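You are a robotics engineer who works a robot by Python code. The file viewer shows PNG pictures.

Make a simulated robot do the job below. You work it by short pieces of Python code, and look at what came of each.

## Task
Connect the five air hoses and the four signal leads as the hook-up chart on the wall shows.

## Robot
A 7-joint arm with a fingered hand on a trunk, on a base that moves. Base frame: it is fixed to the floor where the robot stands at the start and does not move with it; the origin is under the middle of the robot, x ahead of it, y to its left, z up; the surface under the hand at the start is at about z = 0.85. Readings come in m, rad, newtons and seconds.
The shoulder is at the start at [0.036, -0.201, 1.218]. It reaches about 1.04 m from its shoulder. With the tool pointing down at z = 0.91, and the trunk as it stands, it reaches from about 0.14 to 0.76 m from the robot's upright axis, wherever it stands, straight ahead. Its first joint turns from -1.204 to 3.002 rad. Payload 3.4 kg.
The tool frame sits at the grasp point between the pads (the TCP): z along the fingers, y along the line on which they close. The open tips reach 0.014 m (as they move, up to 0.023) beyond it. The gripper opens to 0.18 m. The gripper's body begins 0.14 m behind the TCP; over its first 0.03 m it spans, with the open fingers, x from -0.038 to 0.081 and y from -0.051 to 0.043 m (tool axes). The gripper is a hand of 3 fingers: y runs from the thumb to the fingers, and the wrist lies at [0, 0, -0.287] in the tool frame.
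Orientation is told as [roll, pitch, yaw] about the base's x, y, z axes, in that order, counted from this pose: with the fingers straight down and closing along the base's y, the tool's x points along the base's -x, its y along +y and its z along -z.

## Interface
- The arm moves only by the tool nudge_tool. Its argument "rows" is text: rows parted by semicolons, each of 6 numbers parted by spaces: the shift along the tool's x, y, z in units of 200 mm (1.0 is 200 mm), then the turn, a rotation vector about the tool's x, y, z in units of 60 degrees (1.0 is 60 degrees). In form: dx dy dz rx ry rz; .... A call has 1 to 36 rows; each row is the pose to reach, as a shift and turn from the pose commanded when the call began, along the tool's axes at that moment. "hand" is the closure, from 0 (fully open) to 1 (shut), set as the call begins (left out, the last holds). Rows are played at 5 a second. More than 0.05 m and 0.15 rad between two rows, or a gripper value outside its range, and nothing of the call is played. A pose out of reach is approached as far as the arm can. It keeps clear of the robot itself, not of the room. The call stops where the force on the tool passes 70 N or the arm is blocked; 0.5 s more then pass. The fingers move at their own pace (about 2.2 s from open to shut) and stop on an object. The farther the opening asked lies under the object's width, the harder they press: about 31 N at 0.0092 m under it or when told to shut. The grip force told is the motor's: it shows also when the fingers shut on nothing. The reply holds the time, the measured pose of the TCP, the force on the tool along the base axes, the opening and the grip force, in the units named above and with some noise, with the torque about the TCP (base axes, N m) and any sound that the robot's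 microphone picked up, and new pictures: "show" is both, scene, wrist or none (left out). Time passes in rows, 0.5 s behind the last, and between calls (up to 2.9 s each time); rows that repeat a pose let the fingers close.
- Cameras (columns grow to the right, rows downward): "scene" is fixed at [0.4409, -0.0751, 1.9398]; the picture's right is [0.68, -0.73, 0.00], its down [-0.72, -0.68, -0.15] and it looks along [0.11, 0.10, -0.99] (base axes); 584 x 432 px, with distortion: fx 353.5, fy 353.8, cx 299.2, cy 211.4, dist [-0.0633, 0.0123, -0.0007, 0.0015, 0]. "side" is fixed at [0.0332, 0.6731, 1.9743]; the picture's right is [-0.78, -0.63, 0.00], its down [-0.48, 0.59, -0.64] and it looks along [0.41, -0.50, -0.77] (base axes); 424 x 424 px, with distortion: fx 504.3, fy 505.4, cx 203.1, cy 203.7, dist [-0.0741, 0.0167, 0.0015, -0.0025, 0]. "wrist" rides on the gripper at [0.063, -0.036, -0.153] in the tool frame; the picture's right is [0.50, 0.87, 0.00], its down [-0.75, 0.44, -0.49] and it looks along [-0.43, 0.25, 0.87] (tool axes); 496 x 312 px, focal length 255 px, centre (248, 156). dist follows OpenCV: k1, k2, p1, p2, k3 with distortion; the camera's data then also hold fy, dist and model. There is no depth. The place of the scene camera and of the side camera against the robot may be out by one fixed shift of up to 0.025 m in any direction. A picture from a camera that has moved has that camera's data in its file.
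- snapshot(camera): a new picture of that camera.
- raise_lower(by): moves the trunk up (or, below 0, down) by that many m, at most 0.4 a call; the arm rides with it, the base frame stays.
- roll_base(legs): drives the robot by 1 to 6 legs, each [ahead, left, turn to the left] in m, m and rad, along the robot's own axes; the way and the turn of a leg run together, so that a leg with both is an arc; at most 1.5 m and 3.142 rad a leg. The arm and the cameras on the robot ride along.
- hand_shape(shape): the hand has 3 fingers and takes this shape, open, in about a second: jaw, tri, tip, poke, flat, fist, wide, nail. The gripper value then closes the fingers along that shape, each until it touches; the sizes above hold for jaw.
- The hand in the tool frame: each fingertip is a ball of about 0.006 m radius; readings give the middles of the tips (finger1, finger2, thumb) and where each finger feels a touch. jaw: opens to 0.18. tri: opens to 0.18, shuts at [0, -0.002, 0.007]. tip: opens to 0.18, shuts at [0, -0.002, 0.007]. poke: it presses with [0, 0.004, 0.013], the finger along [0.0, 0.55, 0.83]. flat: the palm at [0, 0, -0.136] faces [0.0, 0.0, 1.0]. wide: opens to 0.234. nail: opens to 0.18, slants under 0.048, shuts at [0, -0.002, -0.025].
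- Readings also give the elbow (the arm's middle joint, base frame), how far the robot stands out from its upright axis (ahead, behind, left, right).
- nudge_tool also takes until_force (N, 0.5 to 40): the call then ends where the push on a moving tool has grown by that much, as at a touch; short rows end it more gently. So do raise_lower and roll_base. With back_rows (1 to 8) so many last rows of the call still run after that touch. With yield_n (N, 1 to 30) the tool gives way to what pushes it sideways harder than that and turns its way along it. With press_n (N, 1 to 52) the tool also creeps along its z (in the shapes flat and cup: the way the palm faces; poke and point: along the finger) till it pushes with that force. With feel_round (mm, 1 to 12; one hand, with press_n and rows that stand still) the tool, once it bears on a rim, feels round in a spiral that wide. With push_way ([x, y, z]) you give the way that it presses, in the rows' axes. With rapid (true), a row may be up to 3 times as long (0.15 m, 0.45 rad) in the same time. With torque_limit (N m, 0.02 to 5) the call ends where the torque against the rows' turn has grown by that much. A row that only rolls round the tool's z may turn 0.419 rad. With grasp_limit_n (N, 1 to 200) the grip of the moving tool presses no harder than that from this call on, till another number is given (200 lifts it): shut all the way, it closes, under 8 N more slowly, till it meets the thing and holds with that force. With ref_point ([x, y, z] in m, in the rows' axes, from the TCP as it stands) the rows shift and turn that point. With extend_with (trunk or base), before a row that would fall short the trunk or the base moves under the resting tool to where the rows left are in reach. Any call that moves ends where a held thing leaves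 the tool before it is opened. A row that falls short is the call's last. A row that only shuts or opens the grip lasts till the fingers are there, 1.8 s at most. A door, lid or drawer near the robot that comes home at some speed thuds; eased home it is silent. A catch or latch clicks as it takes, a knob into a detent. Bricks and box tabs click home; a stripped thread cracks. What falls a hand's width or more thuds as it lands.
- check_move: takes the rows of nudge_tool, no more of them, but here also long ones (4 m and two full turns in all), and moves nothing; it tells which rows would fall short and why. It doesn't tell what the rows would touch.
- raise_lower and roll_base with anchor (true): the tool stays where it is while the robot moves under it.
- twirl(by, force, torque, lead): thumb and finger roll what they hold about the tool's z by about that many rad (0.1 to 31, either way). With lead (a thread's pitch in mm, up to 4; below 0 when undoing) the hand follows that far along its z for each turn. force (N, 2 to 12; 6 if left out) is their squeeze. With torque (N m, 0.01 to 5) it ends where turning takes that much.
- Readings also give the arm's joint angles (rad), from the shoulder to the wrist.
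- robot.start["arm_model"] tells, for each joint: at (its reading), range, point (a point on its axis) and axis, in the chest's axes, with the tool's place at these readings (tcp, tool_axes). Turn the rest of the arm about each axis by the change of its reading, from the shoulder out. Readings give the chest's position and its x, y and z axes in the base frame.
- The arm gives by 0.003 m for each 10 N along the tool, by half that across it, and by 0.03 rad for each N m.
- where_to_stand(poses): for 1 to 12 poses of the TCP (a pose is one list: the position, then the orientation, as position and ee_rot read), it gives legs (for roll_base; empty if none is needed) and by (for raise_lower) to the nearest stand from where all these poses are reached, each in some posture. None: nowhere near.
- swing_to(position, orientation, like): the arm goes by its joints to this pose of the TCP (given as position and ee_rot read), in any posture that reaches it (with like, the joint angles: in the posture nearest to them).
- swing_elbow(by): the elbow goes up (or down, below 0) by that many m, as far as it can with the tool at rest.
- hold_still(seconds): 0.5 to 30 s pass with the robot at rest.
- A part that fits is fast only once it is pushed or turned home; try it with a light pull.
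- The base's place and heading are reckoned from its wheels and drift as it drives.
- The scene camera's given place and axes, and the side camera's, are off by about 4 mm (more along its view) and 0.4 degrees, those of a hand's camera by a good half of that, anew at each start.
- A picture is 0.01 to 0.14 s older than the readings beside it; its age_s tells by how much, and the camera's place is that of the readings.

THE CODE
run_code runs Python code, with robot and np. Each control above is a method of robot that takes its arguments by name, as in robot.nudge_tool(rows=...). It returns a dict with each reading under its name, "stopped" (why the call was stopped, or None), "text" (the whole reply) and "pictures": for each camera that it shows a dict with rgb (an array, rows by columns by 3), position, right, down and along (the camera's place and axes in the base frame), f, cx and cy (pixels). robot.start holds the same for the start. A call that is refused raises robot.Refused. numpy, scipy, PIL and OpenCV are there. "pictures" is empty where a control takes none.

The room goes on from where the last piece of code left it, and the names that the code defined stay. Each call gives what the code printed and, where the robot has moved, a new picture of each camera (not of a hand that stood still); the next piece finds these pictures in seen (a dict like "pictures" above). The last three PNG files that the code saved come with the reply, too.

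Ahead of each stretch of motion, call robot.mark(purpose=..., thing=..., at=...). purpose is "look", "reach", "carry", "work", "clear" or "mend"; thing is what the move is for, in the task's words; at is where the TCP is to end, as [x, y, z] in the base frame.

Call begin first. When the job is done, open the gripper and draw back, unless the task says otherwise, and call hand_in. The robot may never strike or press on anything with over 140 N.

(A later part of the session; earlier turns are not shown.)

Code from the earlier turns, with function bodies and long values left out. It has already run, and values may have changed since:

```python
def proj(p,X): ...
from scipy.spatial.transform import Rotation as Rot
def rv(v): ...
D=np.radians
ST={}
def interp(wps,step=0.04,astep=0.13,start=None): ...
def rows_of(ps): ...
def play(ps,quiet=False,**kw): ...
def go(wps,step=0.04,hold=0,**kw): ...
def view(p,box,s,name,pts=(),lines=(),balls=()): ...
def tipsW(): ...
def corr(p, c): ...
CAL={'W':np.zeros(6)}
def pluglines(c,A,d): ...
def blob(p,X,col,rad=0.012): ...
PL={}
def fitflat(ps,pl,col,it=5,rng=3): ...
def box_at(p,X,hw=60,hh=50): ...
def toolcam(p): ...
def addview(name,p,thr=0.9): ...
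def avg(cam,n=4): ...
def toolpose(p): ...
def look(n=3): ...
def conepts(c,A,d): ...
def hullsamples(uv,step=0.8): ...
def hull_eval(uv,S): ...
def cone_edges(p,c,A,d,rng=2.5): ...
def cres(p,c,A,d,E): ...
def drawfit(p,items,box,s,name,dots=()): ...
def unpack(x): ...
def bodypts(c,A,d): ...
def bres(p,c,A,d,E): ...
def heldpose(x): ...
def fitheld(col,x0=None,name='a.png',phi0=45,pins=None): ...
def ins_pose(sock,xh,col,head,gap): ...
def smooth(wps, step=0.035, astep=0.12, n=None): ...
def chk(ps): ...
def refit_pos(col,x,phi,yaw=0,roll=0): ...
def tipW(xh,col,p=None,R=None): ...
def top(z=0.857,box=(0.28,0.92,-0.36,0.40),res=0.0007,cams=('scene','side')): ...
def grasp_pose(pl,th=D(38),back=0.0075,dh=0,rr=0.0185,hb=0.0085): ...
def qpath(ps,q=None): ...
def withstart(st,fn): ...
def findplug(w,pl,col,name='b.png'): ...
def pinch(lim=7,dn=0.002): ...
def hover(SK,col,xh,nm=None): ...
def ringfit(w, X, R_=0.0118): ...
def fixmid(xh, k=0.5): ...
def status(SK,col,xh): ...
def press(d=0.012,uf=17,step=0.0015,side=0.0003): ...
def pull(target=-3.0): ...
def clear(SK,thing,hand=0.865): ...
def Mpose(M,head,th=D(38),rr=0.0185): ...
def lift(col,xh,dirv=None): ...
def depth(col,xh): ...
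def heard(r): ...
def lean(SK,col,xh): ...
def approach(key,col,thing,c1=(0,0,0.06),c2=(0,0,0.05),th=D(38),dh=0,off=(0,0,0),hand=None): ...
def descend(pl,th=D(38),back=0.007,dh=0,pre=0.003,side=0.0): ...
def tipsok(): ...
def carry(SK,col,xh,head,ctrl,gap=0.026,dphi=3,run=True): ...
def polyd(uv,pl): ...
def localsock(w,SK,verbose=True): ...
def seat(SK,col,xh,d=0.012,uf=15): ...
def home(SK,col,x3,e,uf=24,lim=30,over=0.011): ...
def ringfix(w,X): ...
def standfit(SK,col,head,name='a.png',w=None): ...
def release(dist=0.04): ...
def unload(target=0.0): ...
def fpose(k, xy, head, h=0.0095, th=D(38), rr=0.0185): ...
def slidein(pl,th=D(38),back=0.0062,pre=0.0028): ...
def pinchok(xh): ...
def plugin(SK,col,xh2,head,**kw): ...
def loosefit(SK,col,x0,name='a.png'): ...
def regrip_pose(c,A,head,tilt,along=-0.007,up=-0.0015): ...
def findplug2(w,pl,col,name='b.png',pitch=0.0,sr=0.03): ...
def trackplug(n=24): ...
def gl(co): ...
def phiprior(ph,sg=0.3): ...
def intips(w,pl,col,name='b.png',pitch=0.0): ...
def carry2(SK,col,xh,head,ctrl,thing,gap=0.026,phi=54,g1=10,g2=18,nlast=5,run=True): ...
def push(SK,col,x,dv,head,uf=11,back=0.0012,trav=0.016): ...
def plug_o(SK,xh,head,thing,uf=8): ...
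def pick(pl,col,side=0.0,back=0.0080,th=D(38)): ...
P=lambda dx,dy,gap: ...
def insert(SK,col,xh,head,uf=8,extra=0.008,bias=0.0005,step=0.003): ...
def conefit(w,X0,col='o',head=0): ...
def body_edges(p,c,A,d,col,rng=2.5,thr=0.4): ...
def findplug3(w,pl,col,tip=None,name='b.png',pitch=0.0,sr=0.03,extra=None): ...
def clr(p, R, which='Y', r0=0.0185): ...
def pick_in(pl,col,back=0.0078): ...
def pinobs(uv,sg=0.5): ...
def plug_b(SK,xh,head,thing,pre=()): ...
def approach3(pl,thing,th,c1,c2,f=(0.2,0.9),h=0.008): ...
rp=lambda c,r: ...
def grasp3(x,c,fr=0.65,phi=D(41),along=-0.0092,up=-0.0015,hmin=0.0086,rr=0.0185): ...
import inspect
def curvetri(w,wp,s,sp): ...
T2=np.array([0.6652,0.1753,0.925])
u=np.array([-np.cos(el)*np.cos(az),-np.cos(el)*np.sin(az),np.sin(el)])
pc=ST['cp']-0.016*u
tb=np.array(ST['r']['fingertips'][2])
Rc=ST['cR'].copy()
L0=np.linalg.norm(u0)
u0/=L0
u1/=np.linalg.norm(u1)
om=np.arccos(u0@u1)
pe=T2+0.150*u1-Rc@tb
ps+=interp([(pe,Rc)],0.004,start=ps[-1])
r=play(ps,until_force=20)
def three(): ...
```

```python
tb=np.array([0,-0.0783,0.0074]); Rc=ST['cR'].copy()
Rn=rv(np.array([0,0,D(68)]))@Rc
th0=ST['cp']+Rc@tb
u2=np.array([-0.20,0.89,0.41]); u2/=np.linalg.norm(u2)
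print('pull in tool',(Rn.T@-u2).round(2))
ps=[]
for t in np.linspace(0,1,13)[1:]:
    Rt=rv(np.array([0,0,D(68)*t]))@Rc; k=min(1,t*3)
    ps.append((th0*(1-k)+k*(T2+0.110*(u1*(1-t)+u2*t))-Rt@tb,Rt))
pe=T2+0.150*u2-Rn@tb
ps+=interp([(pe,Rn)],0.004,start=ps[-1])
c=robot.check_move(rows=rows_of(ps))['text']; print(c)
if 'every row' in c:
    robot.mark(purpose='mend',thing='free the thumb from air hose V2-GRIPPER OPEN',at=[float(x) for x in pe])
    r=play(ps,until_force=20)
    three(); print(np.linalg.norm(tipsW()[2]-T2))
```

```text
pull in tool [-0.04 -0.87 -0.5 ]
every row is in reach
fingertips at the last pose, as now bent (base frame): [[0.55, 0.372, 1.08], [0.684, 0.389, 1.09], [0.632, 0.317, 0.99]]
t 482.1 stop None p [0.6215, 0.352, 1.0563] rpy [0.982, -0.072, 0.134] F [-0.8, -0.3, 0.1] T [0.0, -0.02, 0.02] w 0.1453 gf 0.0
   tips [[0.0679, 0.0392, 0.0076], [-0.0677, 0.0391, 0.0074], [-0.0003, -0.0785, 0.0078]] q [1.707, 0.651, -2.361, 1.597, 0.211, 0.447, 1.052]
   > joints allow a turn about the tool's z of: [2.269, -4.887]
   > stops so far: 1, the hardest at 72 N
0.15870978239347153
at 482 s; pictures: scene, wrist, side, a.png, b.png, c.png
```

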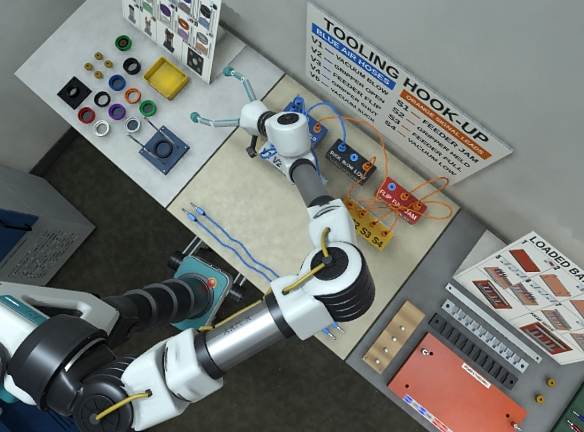

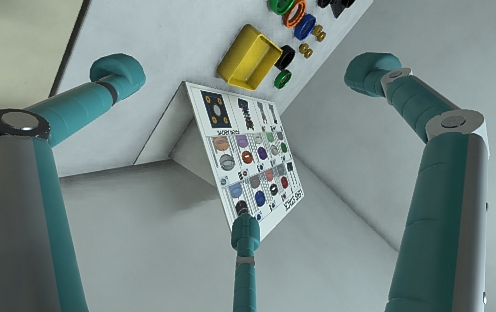

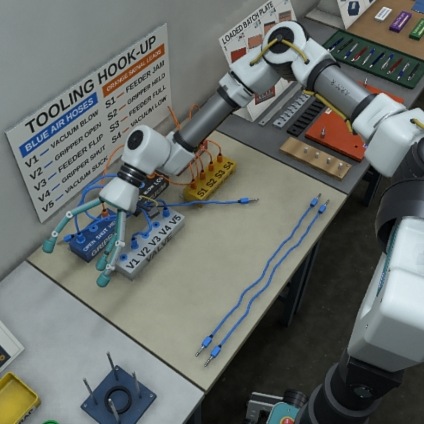

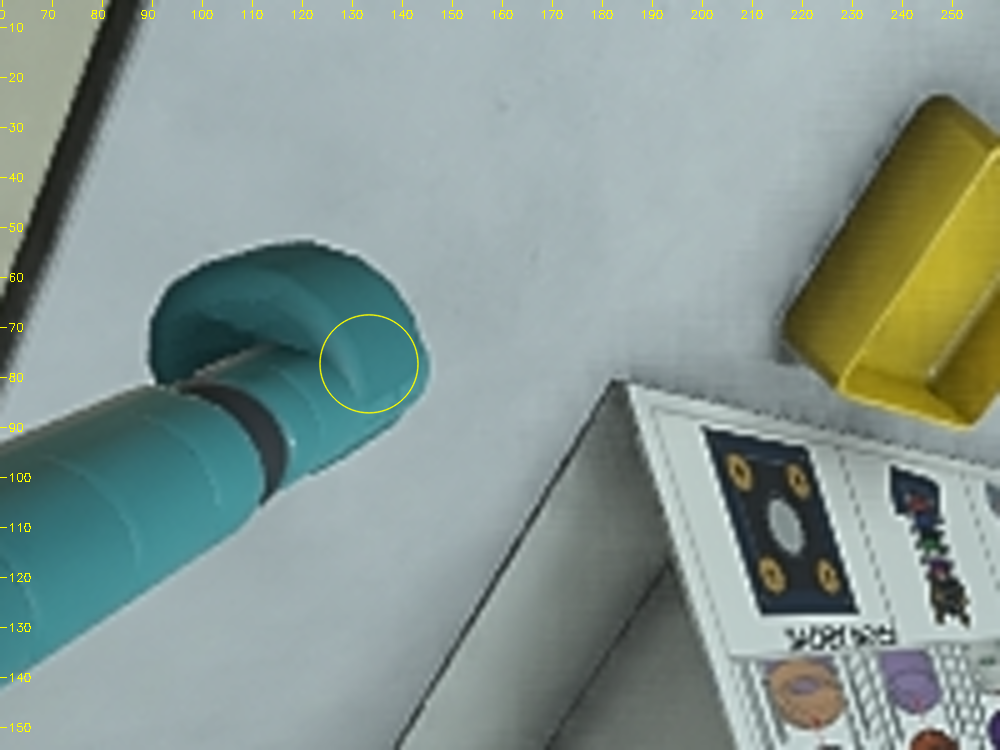

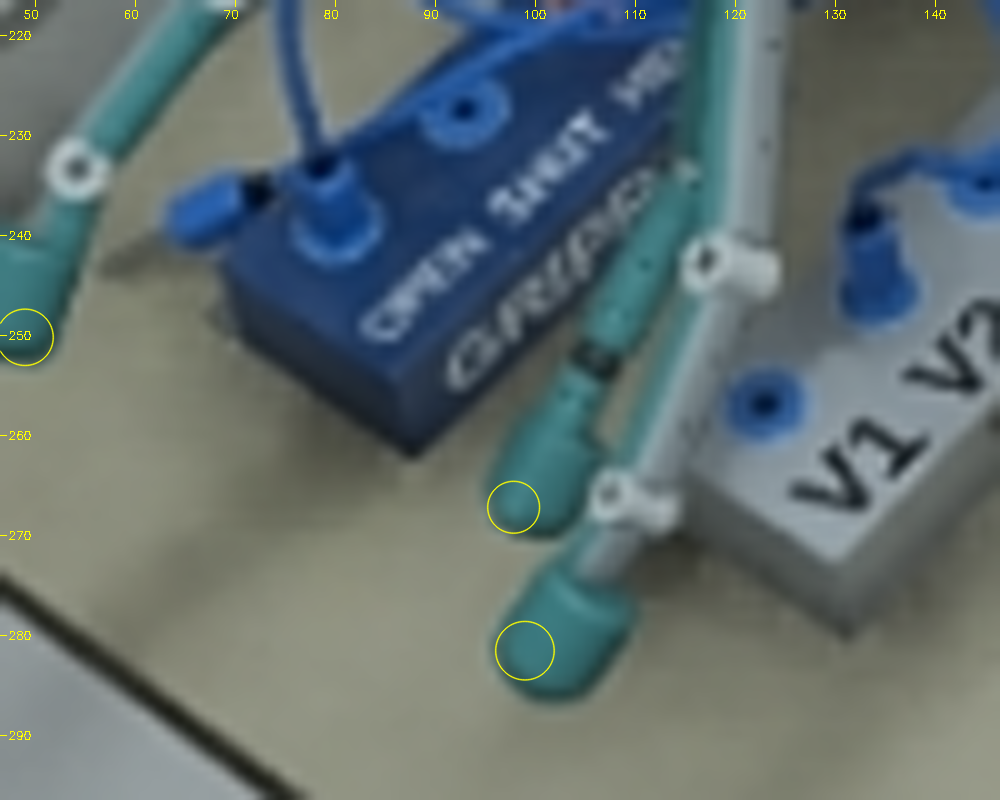

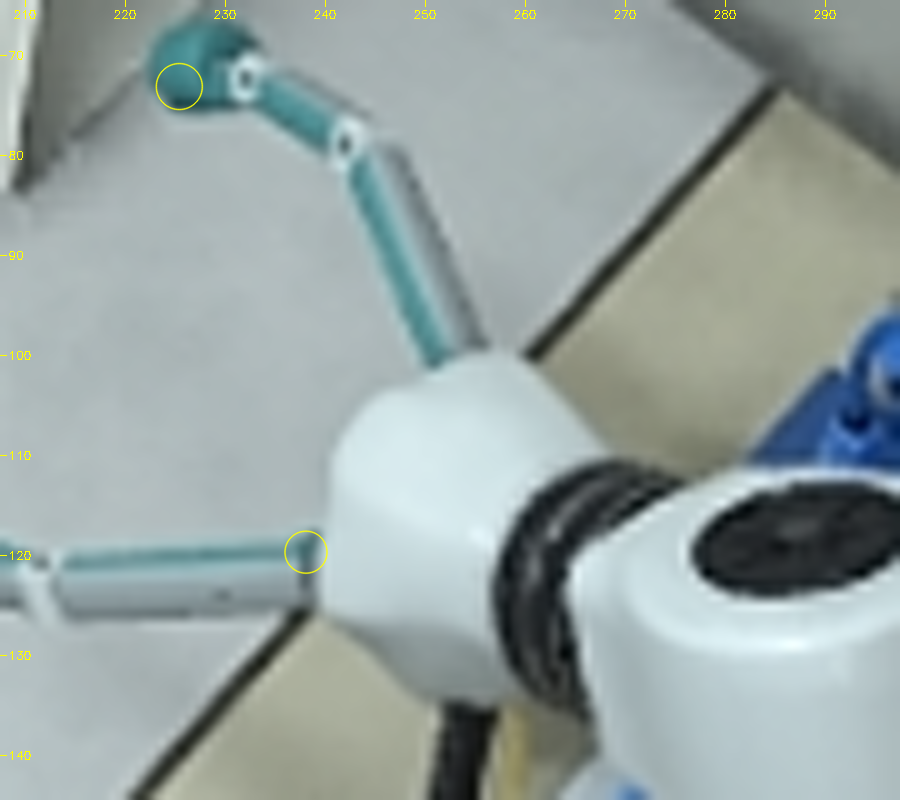

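```python
s=corr(avg('side',10),CAL['SD']); view(s,(40,110,270,300),5,'a.png')
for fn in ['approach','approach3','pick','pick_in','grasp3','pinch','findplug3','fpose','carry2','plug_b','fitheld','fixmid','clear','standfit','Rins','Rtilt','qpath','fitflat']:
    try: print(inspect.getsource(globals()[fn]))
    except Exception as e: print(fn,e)
print(PL)
```

```text
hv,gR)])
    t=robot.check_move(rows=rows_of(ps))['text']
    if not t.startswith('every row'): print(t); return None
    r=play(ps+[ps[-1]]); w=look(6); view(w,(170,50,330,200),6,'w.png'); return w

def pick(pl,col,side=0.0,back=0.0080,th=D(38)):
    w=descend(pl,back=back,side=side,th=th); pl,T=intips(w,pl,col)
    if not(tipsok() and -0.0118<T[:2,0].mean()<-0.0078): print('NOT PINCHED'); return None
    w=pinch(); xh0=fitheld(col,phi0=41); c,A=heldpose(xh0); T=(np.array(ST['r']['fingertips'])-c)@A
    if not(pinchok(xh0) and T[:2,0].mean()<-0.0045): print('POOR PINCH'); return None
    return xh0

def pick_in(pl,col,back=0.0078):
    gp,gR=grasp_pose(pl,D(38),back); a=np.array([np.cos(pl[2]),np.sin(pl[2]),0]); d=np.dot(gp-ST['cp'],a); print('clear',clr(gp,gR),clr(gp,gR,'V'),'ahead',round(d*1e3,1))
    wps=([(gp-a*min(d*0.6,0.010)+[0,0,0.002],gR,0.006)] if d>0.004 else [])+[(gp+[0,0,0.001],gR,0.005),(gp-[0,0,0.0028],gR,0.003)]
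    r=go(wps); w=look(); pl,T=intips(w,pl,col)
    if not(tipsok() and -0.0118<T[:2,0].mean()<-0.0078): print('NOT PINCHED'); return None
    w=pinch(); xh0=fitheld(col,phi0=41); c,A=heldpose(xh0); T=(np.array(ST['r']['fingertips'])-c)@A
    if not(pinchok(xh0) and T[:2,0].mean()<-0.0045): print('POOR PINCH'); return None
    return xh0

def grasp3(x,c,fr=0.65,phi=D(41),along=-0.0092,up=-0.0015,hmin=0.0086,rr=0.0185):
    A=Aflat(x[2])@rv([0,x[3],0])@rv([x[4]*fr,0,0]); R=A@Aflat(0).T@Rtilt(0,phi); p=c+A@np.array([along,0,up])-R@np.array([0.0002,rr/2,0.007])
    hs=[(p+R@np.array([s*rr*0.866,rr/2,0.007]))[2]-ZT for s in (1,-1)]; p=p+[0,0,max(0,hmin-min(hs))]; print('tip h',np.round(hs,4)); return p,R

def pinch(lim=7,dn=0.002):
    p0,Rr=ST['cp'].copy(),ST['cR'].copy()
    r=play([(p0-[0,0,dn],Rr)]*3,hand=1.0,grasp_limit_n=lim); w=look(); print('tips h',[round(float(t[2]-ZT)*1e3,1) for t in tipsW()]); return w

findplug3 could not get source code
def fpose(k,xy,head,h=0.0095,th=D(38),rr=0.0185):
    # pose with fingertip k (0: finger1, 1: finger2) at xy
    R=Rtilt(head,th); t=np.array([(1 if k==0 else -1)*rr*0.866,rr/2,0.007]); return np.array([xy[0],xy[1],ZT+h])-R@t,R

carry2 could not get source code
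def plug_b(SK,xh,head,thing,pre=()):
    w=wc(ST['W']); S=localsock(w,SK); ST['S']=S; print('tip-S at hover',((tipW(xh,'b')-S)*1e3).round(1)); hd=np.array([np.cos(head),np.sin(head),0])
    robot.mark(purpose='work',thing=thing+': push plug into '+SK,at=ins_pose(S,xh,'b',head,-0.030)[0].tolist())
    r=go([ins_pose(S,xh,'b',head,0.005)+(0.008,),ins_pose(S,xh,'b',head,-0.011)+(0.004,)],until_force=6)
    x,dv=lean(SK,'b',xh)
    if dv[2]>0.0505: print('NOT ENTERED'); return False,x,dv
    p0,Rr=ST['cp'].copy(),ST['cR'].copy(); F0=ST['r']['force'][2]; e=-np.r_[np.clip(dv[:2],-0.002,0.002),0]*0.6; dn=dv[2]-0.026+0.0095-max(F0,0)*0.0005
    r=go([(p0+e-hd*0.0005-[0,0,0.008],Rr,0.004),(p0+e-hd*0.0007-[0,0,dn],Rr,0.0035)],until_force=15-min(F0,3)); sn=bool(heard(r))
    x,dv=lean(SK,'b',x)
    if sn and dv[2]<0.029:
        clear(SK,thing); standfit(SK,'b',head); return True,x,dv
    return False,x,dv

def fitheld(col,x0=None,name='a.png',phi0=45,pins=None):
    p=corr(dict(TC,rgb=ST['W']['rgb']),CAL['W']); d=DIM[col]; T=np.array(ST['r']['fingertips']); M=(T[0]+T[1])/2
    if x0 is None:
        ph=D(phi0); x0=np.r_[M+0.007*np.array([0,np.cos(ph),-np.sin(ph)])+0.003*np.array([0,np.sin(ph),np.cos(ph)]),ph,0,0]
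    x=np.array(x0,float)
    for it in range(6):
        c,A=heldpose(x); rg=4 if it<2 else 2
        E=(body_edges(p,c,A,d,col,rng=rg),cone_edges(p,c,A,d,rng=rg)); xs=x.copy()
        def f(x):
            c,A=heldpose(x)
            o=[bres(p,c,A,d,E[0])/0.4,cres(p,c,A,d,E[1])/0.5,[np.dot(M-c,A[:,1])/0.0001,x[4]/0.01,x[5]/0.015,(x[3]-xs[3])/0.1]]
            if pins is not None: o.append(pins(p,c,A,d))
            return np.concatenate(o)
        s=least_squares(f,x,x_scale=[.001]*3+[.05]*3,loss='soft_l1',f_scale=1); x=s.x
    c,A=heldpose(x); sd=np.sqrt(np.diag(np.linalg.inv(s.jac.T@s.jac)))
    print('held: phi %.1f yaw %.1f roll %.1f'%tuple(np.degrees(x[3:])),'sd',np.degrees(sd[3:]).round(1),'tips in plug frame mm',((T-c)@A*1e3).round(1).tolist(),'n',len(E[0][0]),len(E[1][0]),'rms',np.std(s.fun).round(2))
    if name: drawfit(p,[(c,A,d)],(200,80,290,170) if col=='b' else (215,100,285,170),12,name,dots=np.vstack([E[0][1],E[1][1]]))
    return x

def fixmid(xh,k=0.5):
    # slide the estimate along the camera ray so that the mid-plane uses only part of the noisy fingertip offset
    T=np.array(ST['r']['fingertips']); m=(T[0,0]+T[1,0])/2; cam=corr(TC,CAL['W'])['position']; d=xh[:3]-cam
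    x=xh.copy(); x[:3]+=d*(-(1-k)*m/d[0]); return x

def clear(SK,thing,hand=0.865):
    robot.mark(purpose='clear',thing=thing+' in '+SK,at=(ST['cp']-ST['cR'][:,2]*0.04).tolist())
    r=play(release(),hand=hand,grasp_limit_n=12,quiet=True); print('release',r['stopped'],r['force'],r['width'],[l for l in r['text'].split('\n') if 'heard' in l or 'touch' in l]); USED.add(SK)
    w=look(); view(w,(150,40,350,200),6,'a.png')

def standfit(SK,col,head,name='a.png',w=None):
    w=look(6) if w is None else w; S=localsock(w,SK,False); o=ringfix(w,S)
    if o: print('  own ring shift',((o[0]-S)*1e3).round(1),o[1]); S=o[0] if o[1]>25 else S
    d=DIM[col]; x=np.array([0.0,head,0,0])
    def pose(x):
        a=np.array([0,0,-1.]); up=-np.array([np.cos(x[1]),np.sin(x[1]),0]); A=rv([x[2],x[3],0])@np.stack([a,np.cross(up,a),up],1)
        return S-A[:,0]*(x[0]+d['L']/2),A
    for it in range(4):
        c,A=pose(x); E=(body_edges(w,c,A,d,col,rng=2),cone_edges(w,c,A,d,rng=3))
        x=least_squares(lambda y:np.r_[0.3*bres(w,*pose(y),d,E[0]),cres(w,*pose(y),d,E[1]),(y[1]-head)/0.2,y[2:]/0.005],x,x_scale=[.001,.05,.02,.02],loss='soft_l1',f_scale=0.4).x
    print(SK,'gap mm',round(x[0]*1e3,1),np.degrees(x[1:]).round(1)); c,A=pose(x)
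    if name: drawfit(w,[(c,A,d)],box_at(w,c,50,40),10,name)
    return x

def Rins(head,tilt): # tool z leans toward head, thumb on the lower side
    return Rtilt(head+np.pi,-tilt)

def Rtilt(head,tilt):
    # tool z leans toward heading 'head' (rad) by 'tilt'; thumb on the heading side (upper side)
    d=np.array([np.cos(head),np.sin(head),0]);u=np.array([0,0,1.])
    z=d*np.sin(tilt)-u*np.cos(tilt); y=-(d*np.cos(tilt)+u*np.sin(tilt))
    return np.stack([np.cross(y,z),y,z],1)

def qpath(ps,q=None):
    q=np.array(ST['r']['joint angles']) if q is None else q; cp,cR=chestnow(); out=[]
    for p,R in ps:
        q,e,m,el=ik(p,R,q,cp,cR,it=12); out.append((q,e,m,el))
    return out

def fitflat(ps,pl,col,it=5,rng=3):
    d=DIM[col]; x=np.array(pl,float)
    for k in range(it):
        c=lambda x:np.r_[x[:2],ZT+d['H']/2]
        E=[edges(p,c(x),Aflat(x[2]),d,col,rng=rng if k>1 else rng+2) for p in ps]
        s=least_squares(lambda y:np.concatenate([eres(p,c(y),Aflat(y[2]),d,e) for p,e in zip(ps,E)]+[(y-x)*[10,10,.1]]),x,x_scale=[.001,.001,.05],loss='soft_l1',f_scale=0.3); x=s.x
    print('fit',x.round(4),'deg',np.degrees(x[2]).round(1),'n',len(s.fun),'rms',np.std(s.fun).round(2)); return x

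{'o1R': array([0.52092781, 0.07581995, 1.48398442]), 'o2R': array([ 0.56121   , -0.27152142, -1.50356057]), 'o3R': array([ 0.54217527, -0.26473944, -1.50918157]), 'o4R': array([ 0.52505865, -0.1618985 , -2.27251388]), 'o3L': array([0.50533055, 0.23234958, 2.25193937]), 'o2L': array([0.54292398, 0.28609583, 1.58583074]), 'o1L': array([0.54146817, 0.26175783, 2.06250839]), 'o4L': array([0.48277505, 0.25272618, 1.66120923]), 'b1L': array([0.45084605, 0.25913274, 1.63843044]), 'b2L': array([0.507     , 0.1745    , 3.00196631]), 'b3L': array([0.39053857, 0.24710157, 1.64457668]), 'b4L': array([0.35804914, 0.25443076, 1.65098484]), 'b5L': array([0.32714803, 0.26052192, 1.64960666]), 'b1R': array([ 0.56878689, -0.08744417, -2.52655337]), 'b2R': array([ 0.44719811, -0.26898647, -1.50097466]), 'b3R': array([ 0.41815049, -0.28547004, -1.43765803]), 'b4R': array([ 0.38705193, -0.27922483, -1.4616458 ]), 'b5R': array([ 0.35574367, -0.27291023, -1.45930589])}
at 482 s; pictures: a.png
```

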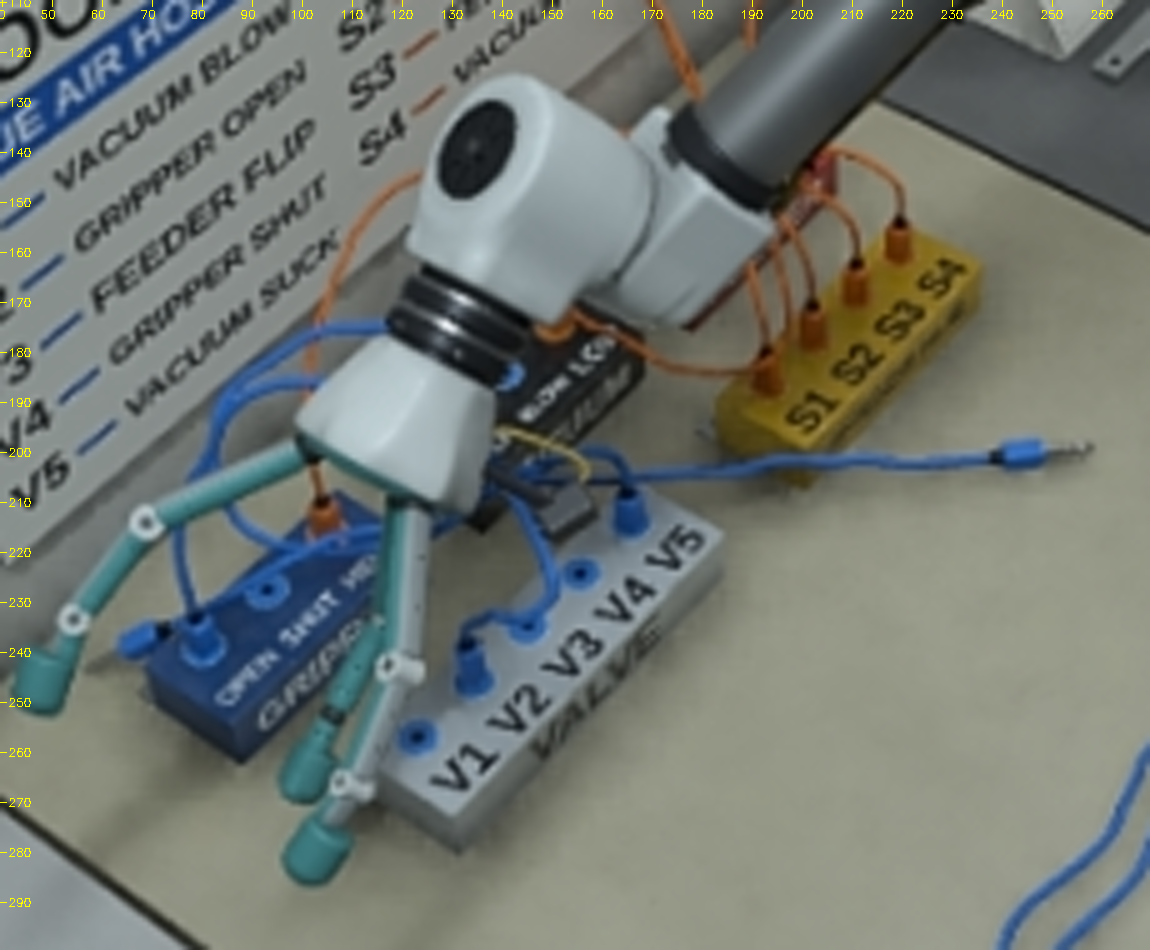

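```python
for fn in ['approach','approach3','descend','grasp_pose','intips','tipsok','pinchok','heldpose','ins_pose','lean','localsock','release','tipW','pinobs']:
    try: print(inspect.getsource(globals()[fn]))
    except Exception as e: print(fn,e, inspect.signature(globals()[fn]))
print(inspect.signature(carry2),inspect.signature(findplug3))
top(box=(0.45,0.65,-0.26,-0.02),res=0.0003)
```

```text
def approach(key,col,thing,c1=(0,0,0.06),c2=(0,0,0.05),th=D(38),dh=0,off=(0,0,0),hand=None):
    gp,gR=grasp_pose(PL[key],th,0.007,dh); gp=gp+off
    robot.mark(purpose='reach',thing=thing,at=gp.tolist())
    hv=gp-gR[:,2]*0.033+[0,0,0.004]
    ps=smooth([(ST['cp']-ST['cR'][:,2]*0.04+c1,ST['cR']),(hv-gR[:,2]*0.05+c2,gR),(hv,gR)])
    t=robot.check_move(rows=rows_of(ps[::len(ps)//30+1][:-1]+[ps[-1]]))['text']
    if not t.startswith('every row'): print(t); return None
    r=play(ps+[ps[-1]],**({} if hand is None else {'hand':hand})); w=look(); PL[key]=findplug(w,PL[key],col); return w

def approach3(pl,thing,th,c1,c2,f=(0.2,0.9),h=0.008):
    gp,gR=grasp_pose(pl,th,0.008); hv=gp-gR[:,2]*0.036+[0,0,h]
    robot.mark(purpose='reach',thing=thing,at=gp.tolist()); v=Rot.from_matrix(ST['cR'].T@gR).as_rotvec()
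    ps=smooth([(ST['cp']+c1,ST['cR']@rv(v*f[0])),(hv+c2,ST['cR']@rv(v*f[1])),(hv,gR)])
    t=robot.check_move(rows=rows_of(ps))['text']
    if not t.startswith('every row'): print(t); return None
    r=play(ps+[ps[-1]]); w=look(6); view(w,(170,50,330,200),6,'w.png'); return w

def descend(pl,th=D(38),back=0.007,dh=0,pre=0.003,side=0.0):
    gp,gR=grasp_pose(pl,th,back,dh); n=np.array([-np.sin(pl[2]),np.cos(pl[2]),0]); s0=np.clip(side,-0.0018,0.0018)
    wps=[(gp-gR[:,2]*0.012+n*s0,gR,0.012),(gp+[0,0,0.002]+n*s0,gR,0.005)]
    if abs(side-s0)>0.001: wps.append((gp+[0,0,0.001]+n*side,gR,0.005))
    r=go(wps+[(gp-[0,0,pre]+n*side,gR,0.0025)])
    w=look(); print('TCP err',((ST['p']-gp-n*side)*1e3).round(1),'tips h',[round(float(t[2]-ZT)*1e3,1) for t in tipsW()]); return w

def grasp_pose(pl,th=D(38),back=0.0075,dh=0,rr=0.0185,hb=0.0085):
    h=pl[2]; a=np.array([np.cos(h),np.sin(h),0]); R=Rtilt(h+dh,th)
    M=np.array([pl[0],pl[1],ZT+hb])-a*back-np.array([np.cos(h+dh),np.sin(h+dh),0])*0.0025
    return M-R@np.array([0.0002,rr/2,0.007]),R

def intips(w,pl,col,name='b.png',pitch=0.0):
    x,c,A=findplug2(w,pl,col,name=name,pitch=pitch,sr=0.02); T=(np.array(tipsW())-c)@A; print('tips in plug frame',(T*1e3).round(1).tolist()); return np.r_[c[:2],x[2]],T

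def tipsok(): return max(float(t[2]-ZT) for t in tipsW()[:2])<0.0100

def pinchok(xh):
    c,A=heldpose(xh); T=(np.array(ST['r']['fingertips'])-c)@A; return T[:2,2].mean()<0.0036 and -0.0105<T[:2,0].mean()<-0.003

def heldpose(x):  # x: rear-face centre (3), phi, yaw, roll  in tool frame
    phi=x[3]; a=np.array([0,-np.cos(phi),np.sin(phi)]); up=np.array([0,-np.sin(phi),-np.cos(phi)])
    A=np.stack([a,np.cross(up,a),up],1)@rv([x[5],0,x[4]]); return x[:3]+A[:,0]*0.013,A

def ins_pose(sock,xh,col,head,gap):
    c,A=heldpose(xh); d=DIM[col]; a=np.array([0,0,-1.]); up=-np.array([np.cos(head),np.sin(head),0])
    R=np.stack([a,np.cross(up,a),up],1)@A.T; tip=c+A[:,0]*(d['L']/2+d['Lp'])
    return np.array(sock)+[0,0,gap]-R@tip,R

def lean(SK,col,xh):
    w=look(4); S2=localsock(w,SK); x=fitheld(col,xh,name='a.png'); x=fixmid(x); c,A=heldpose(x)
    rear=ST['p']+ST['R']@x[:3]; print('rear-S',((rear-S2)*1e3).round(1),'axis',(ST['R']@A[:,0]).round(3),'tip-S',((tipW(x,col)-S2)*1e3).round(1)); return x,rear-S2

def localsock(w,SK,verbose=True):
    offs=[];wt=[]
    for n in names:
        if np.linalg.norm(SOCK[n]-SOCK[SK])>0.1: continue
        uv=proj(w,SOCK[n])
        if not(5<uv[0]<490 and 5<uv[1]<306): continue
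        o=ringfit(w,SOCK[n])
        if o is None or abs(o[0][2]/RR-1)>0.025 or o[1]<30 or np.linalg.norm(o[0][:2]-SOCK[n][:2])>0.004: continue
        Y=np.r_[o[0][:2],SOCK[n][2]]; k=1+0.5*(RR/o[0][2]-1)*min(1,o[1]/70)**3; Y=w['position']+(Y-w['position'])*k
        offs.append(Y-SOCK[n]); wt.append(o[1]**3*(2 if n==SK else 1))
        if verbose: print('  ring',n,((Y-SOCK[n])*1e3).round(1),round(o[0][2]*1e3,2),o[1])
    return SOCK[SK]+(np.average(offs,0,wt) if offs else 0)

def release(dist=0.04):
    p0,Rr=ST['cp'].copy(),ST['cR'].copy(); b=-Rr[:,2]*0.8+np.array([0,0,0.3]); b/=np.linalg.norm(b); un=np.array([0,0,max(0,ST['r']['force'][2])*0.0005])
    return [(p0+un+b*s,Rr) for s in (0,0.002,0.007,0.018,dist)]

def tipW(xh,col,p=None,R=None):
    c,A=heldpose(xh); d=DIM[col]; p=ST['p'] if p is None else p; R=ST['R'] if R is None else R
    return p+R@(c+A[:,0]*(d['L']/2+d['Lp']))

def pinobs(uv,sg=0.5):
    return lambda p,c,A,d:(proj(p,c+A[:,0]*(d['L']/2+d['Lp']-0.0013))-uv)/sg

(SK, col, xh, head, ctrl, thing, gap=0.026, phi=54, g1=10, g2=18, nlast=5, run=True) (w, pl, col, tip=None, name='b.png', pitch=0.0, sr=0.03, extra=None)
at 482 s; pictures: t1.png, t2.png
```

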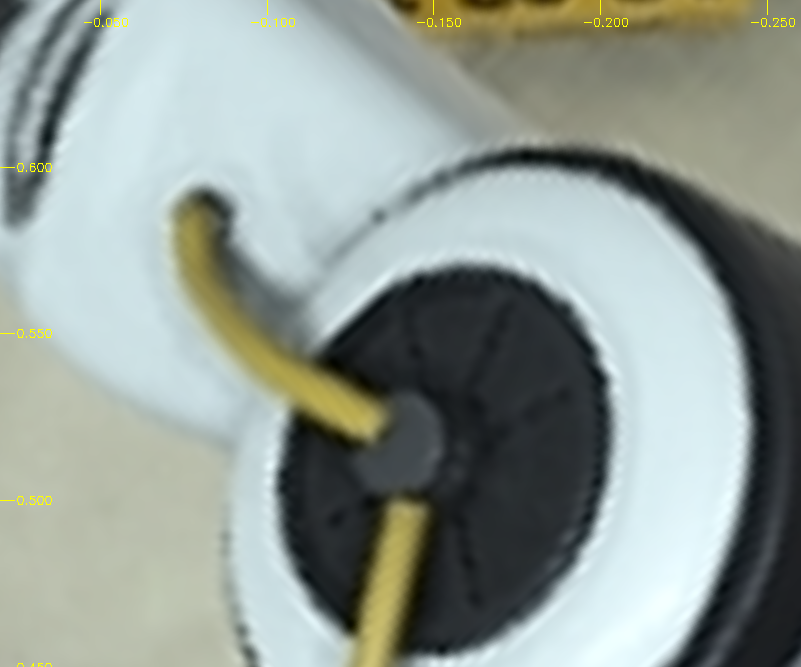

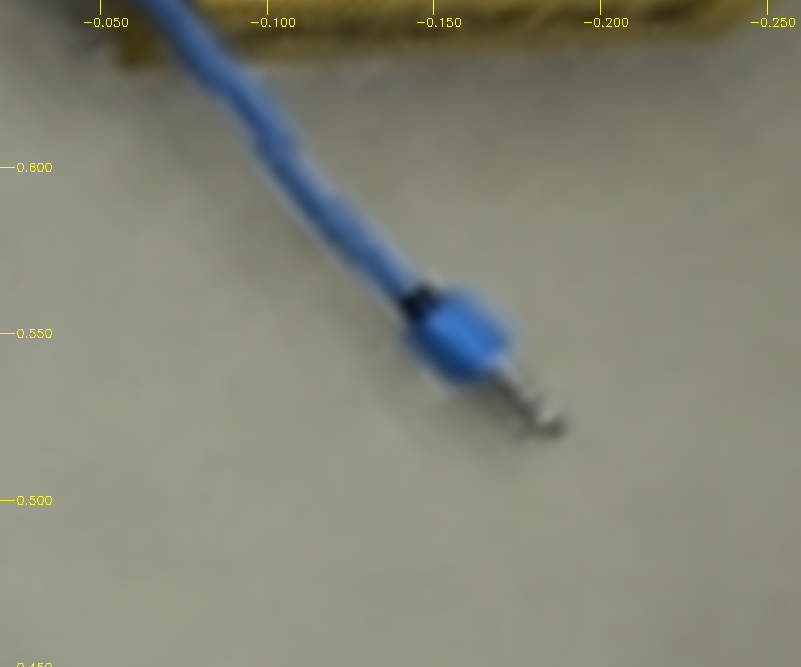

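```python
pl=np.array([0.547,-0.157,D(-128)]); th=D(38)
gp,gR=grasp_pose(pl,th,0.008); hv=gp-gR[:,2]*0.036+[0,0,0.008]
v=Rot.from_matrix(ST['cR'].T@gR).as_rotvec(); print(np.degrees(np.linalg.norm(v)))
Rf=lambda f:ST['cR']@rv(v*f)
ps=smooth([(np.array([0.46,0.35,1.11]),Rf(0.05)),(np.array([0.40,0.12,1.10]),Rf(0.45)),(np.array([0.50,-0.14,1.03]),Rf(0.9)),(hv+[0,0,0.05],gR),(hv,gR)],step=0.04)
print(len(ps)); print(robot.check_move(rows=rows_of(ps))['text'])
for (p,R),(q,e,m,el) in list(zip(ps,qpath(ps)))[::3]: print(p.round(3),(p-R[:,2]*0.287).round(3),np.round(q,2),round(float(np.max(np.abs(e))),4),np.round(el,2))
```

```text
103.97057270559802
19
every row is in reach
fingertips at the last pose, as now bent (base frame): [[0.529, -0.072, 0.875], [0.636, -0.155, 0.876], [0.526, -0.186, 0.948]]
[0.603 0.351 1.064] [0.622 0.114 1.226] [ 1.59  0.74 -2.15  1.59 -0.2   0.46  1.38] 0.0 [ 0.45 -0.17  1.36]
[0.512 0.29  1.085] [0.525 0.091 1.292] [ 1.66  0.94 -2.    1.87 -1.05  0.57  2.32] 0.0 [ 0.42 -0.24  1.39]
[0.475 0.188 1.082] [0.489 0.059 1.338] [ 1.78  1.06 -1.98  2.01 -1.3   0.92  2.75] 0.0 [ 0.39 -0.28  1.41]
[0.472 0.086 1.064] [0.5   0.038 1.345] [ 1.81  1.11 -1.98  1.99 -1.38  1.24  2.9 ] 0.0 [ 0.37 -0.29  1.41]
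[ 0.49  -0.012  1.034] [0.544 0.021 1.314] [ 1.76  1.09 -1.99  1.84 -1.46  1.5   2.96] 0.0 [ 0.38 -0.28  1.4 ]
[ 0.529 -0.1    0.984] [0.617 0.006 1.235] [ 1.63  0.97 -2.03  1.52 -1.56  1.66  2.94] 0.0 [ 0.41 -0.25  1.38]
[ 0.565 -0.134  0.907] [0.674 0.006 1.133] [ 1.43  0.79 -2.01  1.14 -1.62  1.67  2.87] 0.0 [ 0.44 -0.19  1.32]
at 482 s; pictures: scene, wrist, side
```

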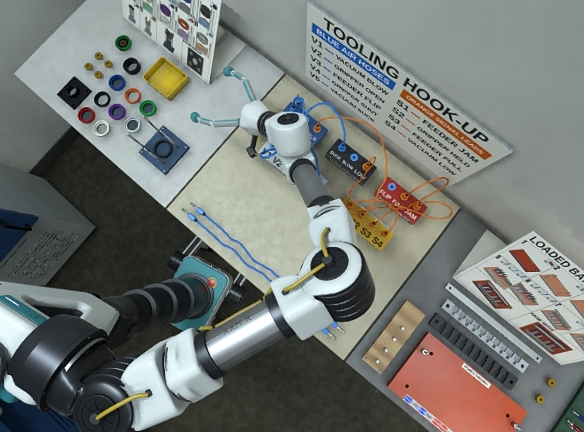

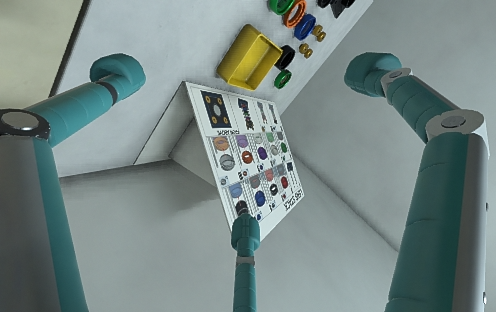

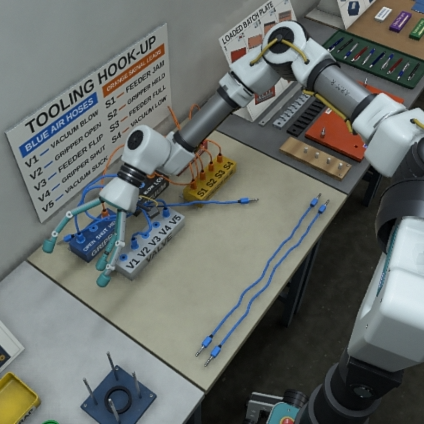

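```python
print([j['range'] for j in robot.start['arm_model']['joints']] if 'joints' in robot.start['arm_model'] else robot.start['arm_model'])
R1=rv([0,0,-D(50)])@ST['cR']; v1=Rot.from_matrix(R1.T@gR).as_rotvec()
R0a=rv([0,0,-D(10)])@ST['cR']
ps=smooth([(np.array([0.53,0.37,1.10]),R0a),(np.array([0.52,0.30,1.10]),rv([0,0,-D(75)])@ST['cR']),(np.array([0.50,0.15,1.10]),rv([0,0,-D(20)])@R1),(np.array([0.45,0.0,1.08]),R1@rv(v1*0.4)),(np.array([0.50,-0.14,1.03]),R1@rv(v1*0.85)),(hv+[0,0,0.05],gR),(hv,gR)],step=0.04)
print(len(ps)); print(robot.check_move(rows=rows_of(ps))['text'])
for (p,R),(q,e,m,el) in list(zip(ps,qpath(ps)))[::2]: print(p.round(3),(p-R[:,2]*0.287).round(3),np.round(q,2),round(float(np.max(np.abs(e))),4),np.round(el,2))
```

```text
{'at': [0.04852, 2.08829, 0.19391, 1.93732, -1.02765, 1.54758, 1.98426], 'range': [[-1.15192, 2.96706], [-0.40143, 2.56563], [-2.56563, 2.56563], [0.03491, 2.51327], [-2.86234, 2.86234], [-2.00713, 2.00713], [-3.00197, 3.00197]], 'point': [[0.0178, -0.1193, 0.0012], [0.0177, -0.1943, 0.0016], [0.0148, -0.2943, 0.0592], [0.0393, -0.5245, 0.2005], [0.1538, -0.5039, 0.2205], [0.3486, -0.3464, 0.224], [0.3516, -0.3469, 0.1691]], 'axis': [[-0.0003, -1.0, 0.0055], [-0.9987, 0.0, -0.0503], [-0.0251, -0.8663, 0.4988], [-0.2352, 0.4901, 0.8393], [0.9161, 0.4004, 0.0229], [-0.3996, 0.9161, -0.0312], [0.0547, -0.0101, -0.9985]], 'slides': [False, False, False, False, False, False, False], 'tcp': [0.3643, -0.3493, -0.0628], 'tool_axes': [[-0.9985, 0.0012, -0.0547], [0.0018, 0.9999, -0.01], [0.0547, -0.0101, -0.9985]]}
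23
would fall short: row 12, 13, 14, 15, 16, 17, 18, 19, 20, 21, 22 (row 12: joint 6, 7 at its end (1 is at the shoulder); short by 0.009 m and 0.035 rad; another posture of the arm reaches the last pose; with extend_with the robot looks for a place from which the rows are in reach)
fingertips at the last pose, as now bent (base frame): [[0.529, -0.072, 0.875], [0.636, -0.155, 0.876], [0.526, -0.186, 0.948]]
[0.604 0.354 1.066] [0.612 0.115 1.225] [ 1.6   0.75 -2.17  1.64 -0.15  0.39  1.35] 0.0 [ 0.45 -0.18  1.37]
[0.568 0.345 1.081] [0.521 0.111 1.241] [ 1.68  0.84 -2.24  1.9  -0.49  0.03  1.82] 0.0 [ 0.44 -0.21  1.39]
[0.547 0.32  1.089] [0.447 0.106 1.251] [ 1.61  0.93 -2.19  2.24  0.04 -0.46  1.33] 0.0 [ 0.42 -0.24  1.37]
[0.528 0.277 1.092] [0.387 0.096 1.265] [ 1.42  1.01 -2.02  2.45  0.11 -0.85  1.29] 0.0 [ 0.4  -0.26  1.33]
[0.51  0.205 1.09 ] [0.354 0.07  1.289] [ 1.92  0.98 -2.57  2.51  0.06 -0.87  1.64] 0.022 [ 0.4  -0.26  1.43]
[0.499 0.128 1.082] [0.363 0.034 1.316] [ 2.06  1.09 -2.57  2.51  0.57 -0.83  1.27] 0.0505 [ 0.36 -0.29  1.44]
[0.496 0.056 1.068] [0.401 0.002 1.333] [ 0.1   0.67 -0.03  2.51  0.92 -2.01  0.37] 0.0572 [ 0.26 -0.32  1.2 ]
[ 0.499 -0.003  1.05 ] [ 0.452 -0.015  1.333] [ 0.59  1.25 -0.7   2.51  1.19 -1.66  0.54] 0.0 [ 0.29 -0.34  1.27]
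[ 0.507 -0.052  1.029] [ 0.51  -0.02   1.314] [ 1.05  1.28 -1.2   2.33  1.35 -1.68  0.43] 0.0 [ 0.31 -0.33  1.32]
[ 0.522 -0.094  1.002] [ 0.571 -0.017  1.274] [ 1.47  1.18 -1.73  2.11  1.47 -1.69  0.32] 0.0 [ 0.36 -0.31  1.35]
[ 0.547 -0.126  0.96 ] [ 0.638 -0.005  1.204] [ 1.58  0.97 -2.03  1.81  1.57 -1.67  0.2 ] 0.0 [ 0.41 -0.25  1.37]
[ 0.565 -0.134  0.907] [0.674 0.006 1.133] [ 1.46  0.81 -2.05  1.55  1.57 -1.66  0.11] 0.0 [ 0.44 -0.2   1.33]
at 482 s; pictures: scene, wrist, side
```

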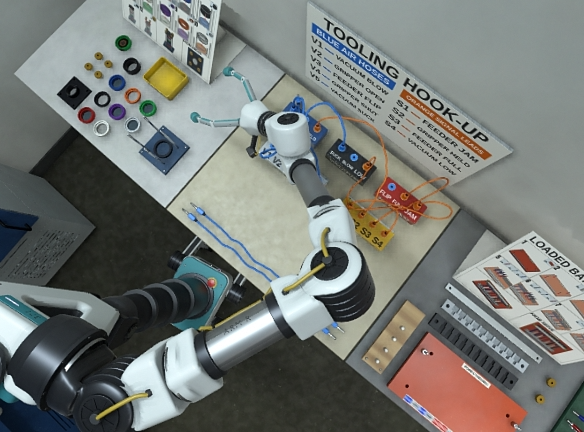

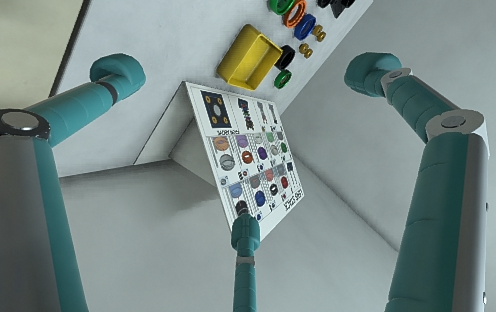

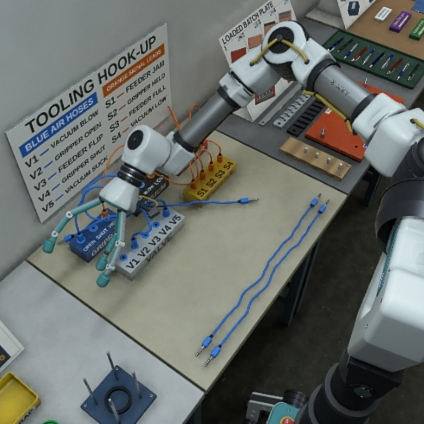

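```python
R1=rv([0,0,-D(50)])@ST['cR']; v1=Rot.from_matrix(R1.T@gR).as_rotvec()
ps=smooth([(np.array([0.57,0.37,1.12]),rv([0,0,-D(22)])@ST['cR']),(np.array([0.57,0.33,1.14]),rv([0,0,-D(68)])@ST['cR']),(np.array([0.59,0.22,1.13]),rv([0,0,-D(5)])@R1@rv(v1*0.15)),(np.array([0.57,0.06,1.10]),R1@rv(v1*0.55)),(np.array([0.52,-0.12,1.03]),R1@rv(v1*0.9)),(hv+[0,0,0.05],gR),(hv,gR)],step=0.04)
c=robot.check_move(rows=rows_of(ps))['text']; print(len(ps),c)
Q=qpath(ps)
for (p,R),(q,e,m,el) in list(zip(ps,Q))[::2]: print(p.round(3),(p-R[:,2]*0.287).round(3),np.round(q,2),round(float(np.max(np.abs(e))),4),np.round(el,2))
```

```text
22 every row is in reach
fingertips at the last pose, as now bent (base frame): [[0.529, -0.072, 0.875], [0.636, -0.155, 0.876], [0.526, -0.186, 0.948]]
[0.614 0.354 1.067] [0.621 0.115 1.226] [ 1.59  0.74 -2.17  1.61 -0.15  0.4   1.36] 0.0 [ 0.45 -0.17  1.37]
[0.596 0.353 1.091] [0.548 0.12  1.251] [ 1.68  0.8  -2.19  1.81 -0.52  0.1   1.88] 0.0 [ 0.44 -0.2   1.39]
[0.586 0.338 1.108] [0.488 0.126 1.275] [ 1.84  0.8  -2.37  2.11 -0.01 -0.33  1.57] 0.0 [ 0.44 -0.2   1.43]
[0.579 0.301 1.118] [0.449 0.127 1.305] [ 1.58  0.92 -1.98  2.33  0.45 -0.79  1.16] 0.0 [ 0.42 -0.23  1.37]
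[0.575 0.236 1.116] [0.446 0.11  1.34 ] [ 1.59  0.99 -1.85  2.42  0.75 -1.03  1.05] 0.0 [ 0.41 -0.25  1.37]
[0.57  0.164 1.104] [0.473 0.085 1.362] [ 1.61  1.06 -1.75  2.41  1.09 -1.2   0.85] 0.0 [ 0.39 -0.27  1.38]
[0.565 0.095 1.086] [0.51  0.062 1.366] [ 1.62  1.1  -1.7   2.32  1.34 -1.36  0.66] 0.0 [ 0.38 -0.28  1.38]
[0.559 0.029 1.062] [0.55  0.043 1.349] [ 1.66  1.09 -1.76  2.21  1.49 -1.5   0.5 ] 0.0 [ 0.38 -0.28  1.39]
[ 0.555 -0.034  1.032] [0.591 0.027 1.31 ] [ 1.7   1.05 -1.9   2.06  1.58 -1.59  0.37] 0.0 [ 0.39 -0.27  1.4 ]
[ 0.554 -0.094  0.99 ] [0.633 0.013 1.245] [ 1.67  0.96 -2.03  1.87  1.61 -1.66  0.24] 0.0 [ 0.41 -0.25  1.39]
[ 0.564 -0.132  0.926] [0.671 0.005 1.154] [ 1.51  0.84 -2.07  1.6   1.59 -1.67  0.12] 0.0 [ 0.44 -0.21  1.34]
at 482 s; pictures: scene, wrist, side
```

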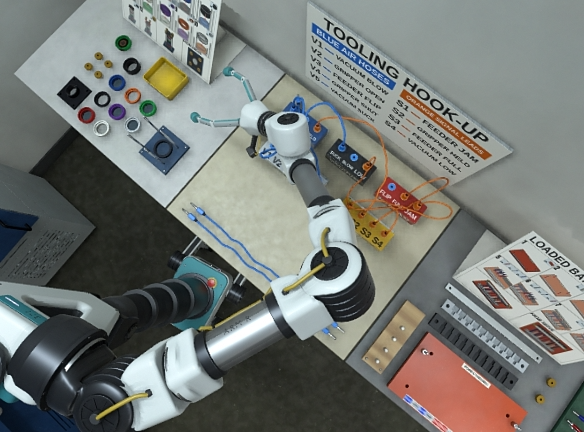

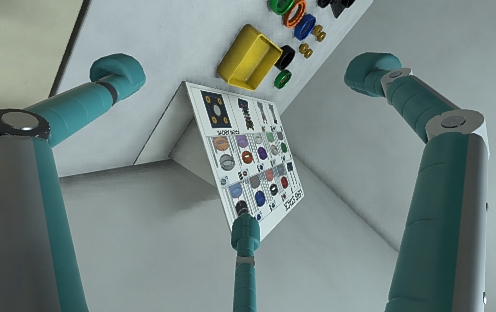

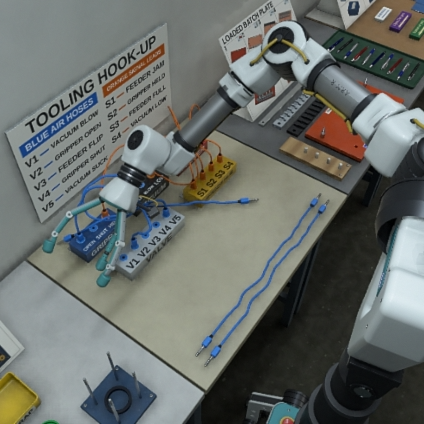

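```python
robot.mark(purpose='reach',thing='air hose V4-GRIPPER SHUT: its free plug',at=gp.tolist())
REST=ps[11:]
r=play(ps[:11],hand=0.865,grasp_limit_n=12)
w=look(6); W_A=w; view(w,(0,0,496,312),2.4,'a.png')
```

```text
t 484.9 stop None p [0.5706, 0.1658, 1.1055] rpy [0.448, -0.07, -0.738] F [-0.3, -0.5, 0.4] T [-0.03, -0.01, 0.05] w 0.023 gf 0.1
   tips [[0.0154, 0.0099, 0.0077], [-0.0162, 0.0091, 0.0065], [-0.0001, -0.0183, 0.0072]] q [1.962, 0.983, -2.145, 2.409, 1.101, -1.018, 0.958]
   > joints allow a turn about the tool's z of: [2.094, -4.014]
   > stops so far: 1, the hardest at 72 N
at 485 s; pictures: scene, wrist, side, a.png
```

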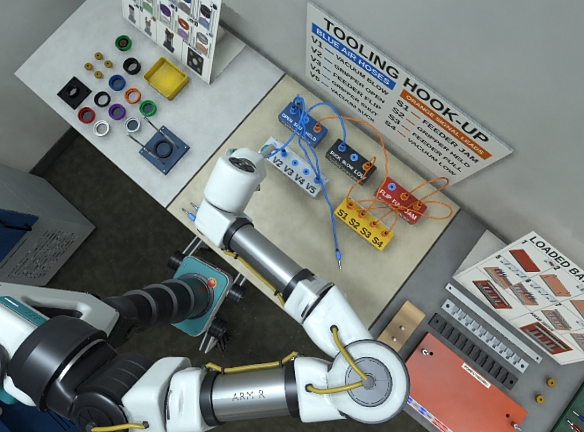

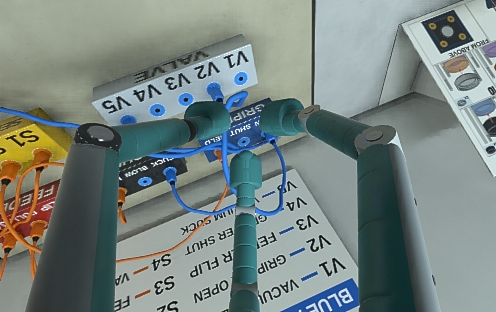

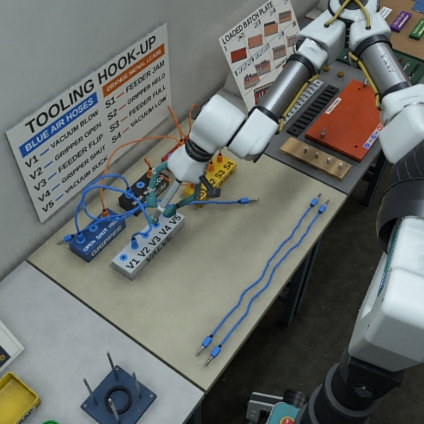

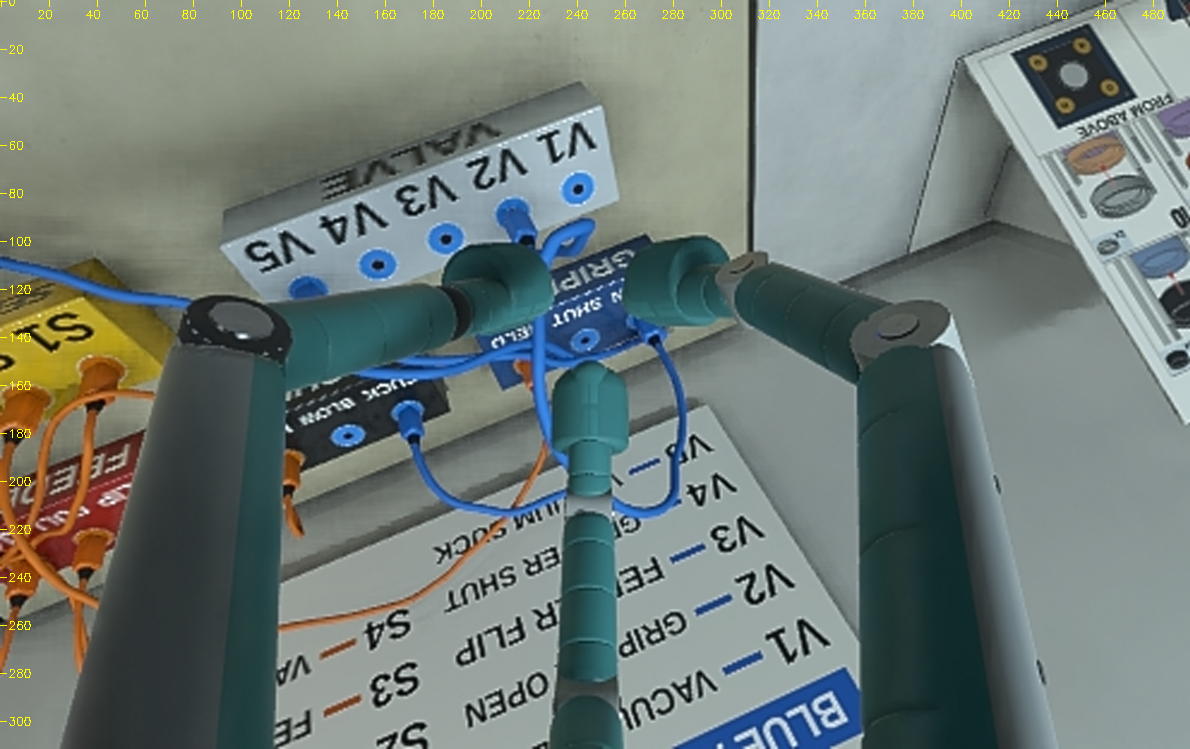

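```python
sc=corr(avg('scene',16),CAL['SC']); sd=corr(avg('side',16),CAL['SD']); ST['scene'],ST['side']=sc,sd
view(sc,(260,85,375,200),9,'a.png'); view(sd,(50,160,180,270),8,'b.png')
pl=fitflat([sc,sd],pl,'b')
view(w,(190,70,300,170),9,'c.png')
```

```text
fit [ 0.5492 -0.1557 -2.2575] deg -129.3 n 31 rms 0.32
at 485 s; pictures: a.png, b.png, c.png
```

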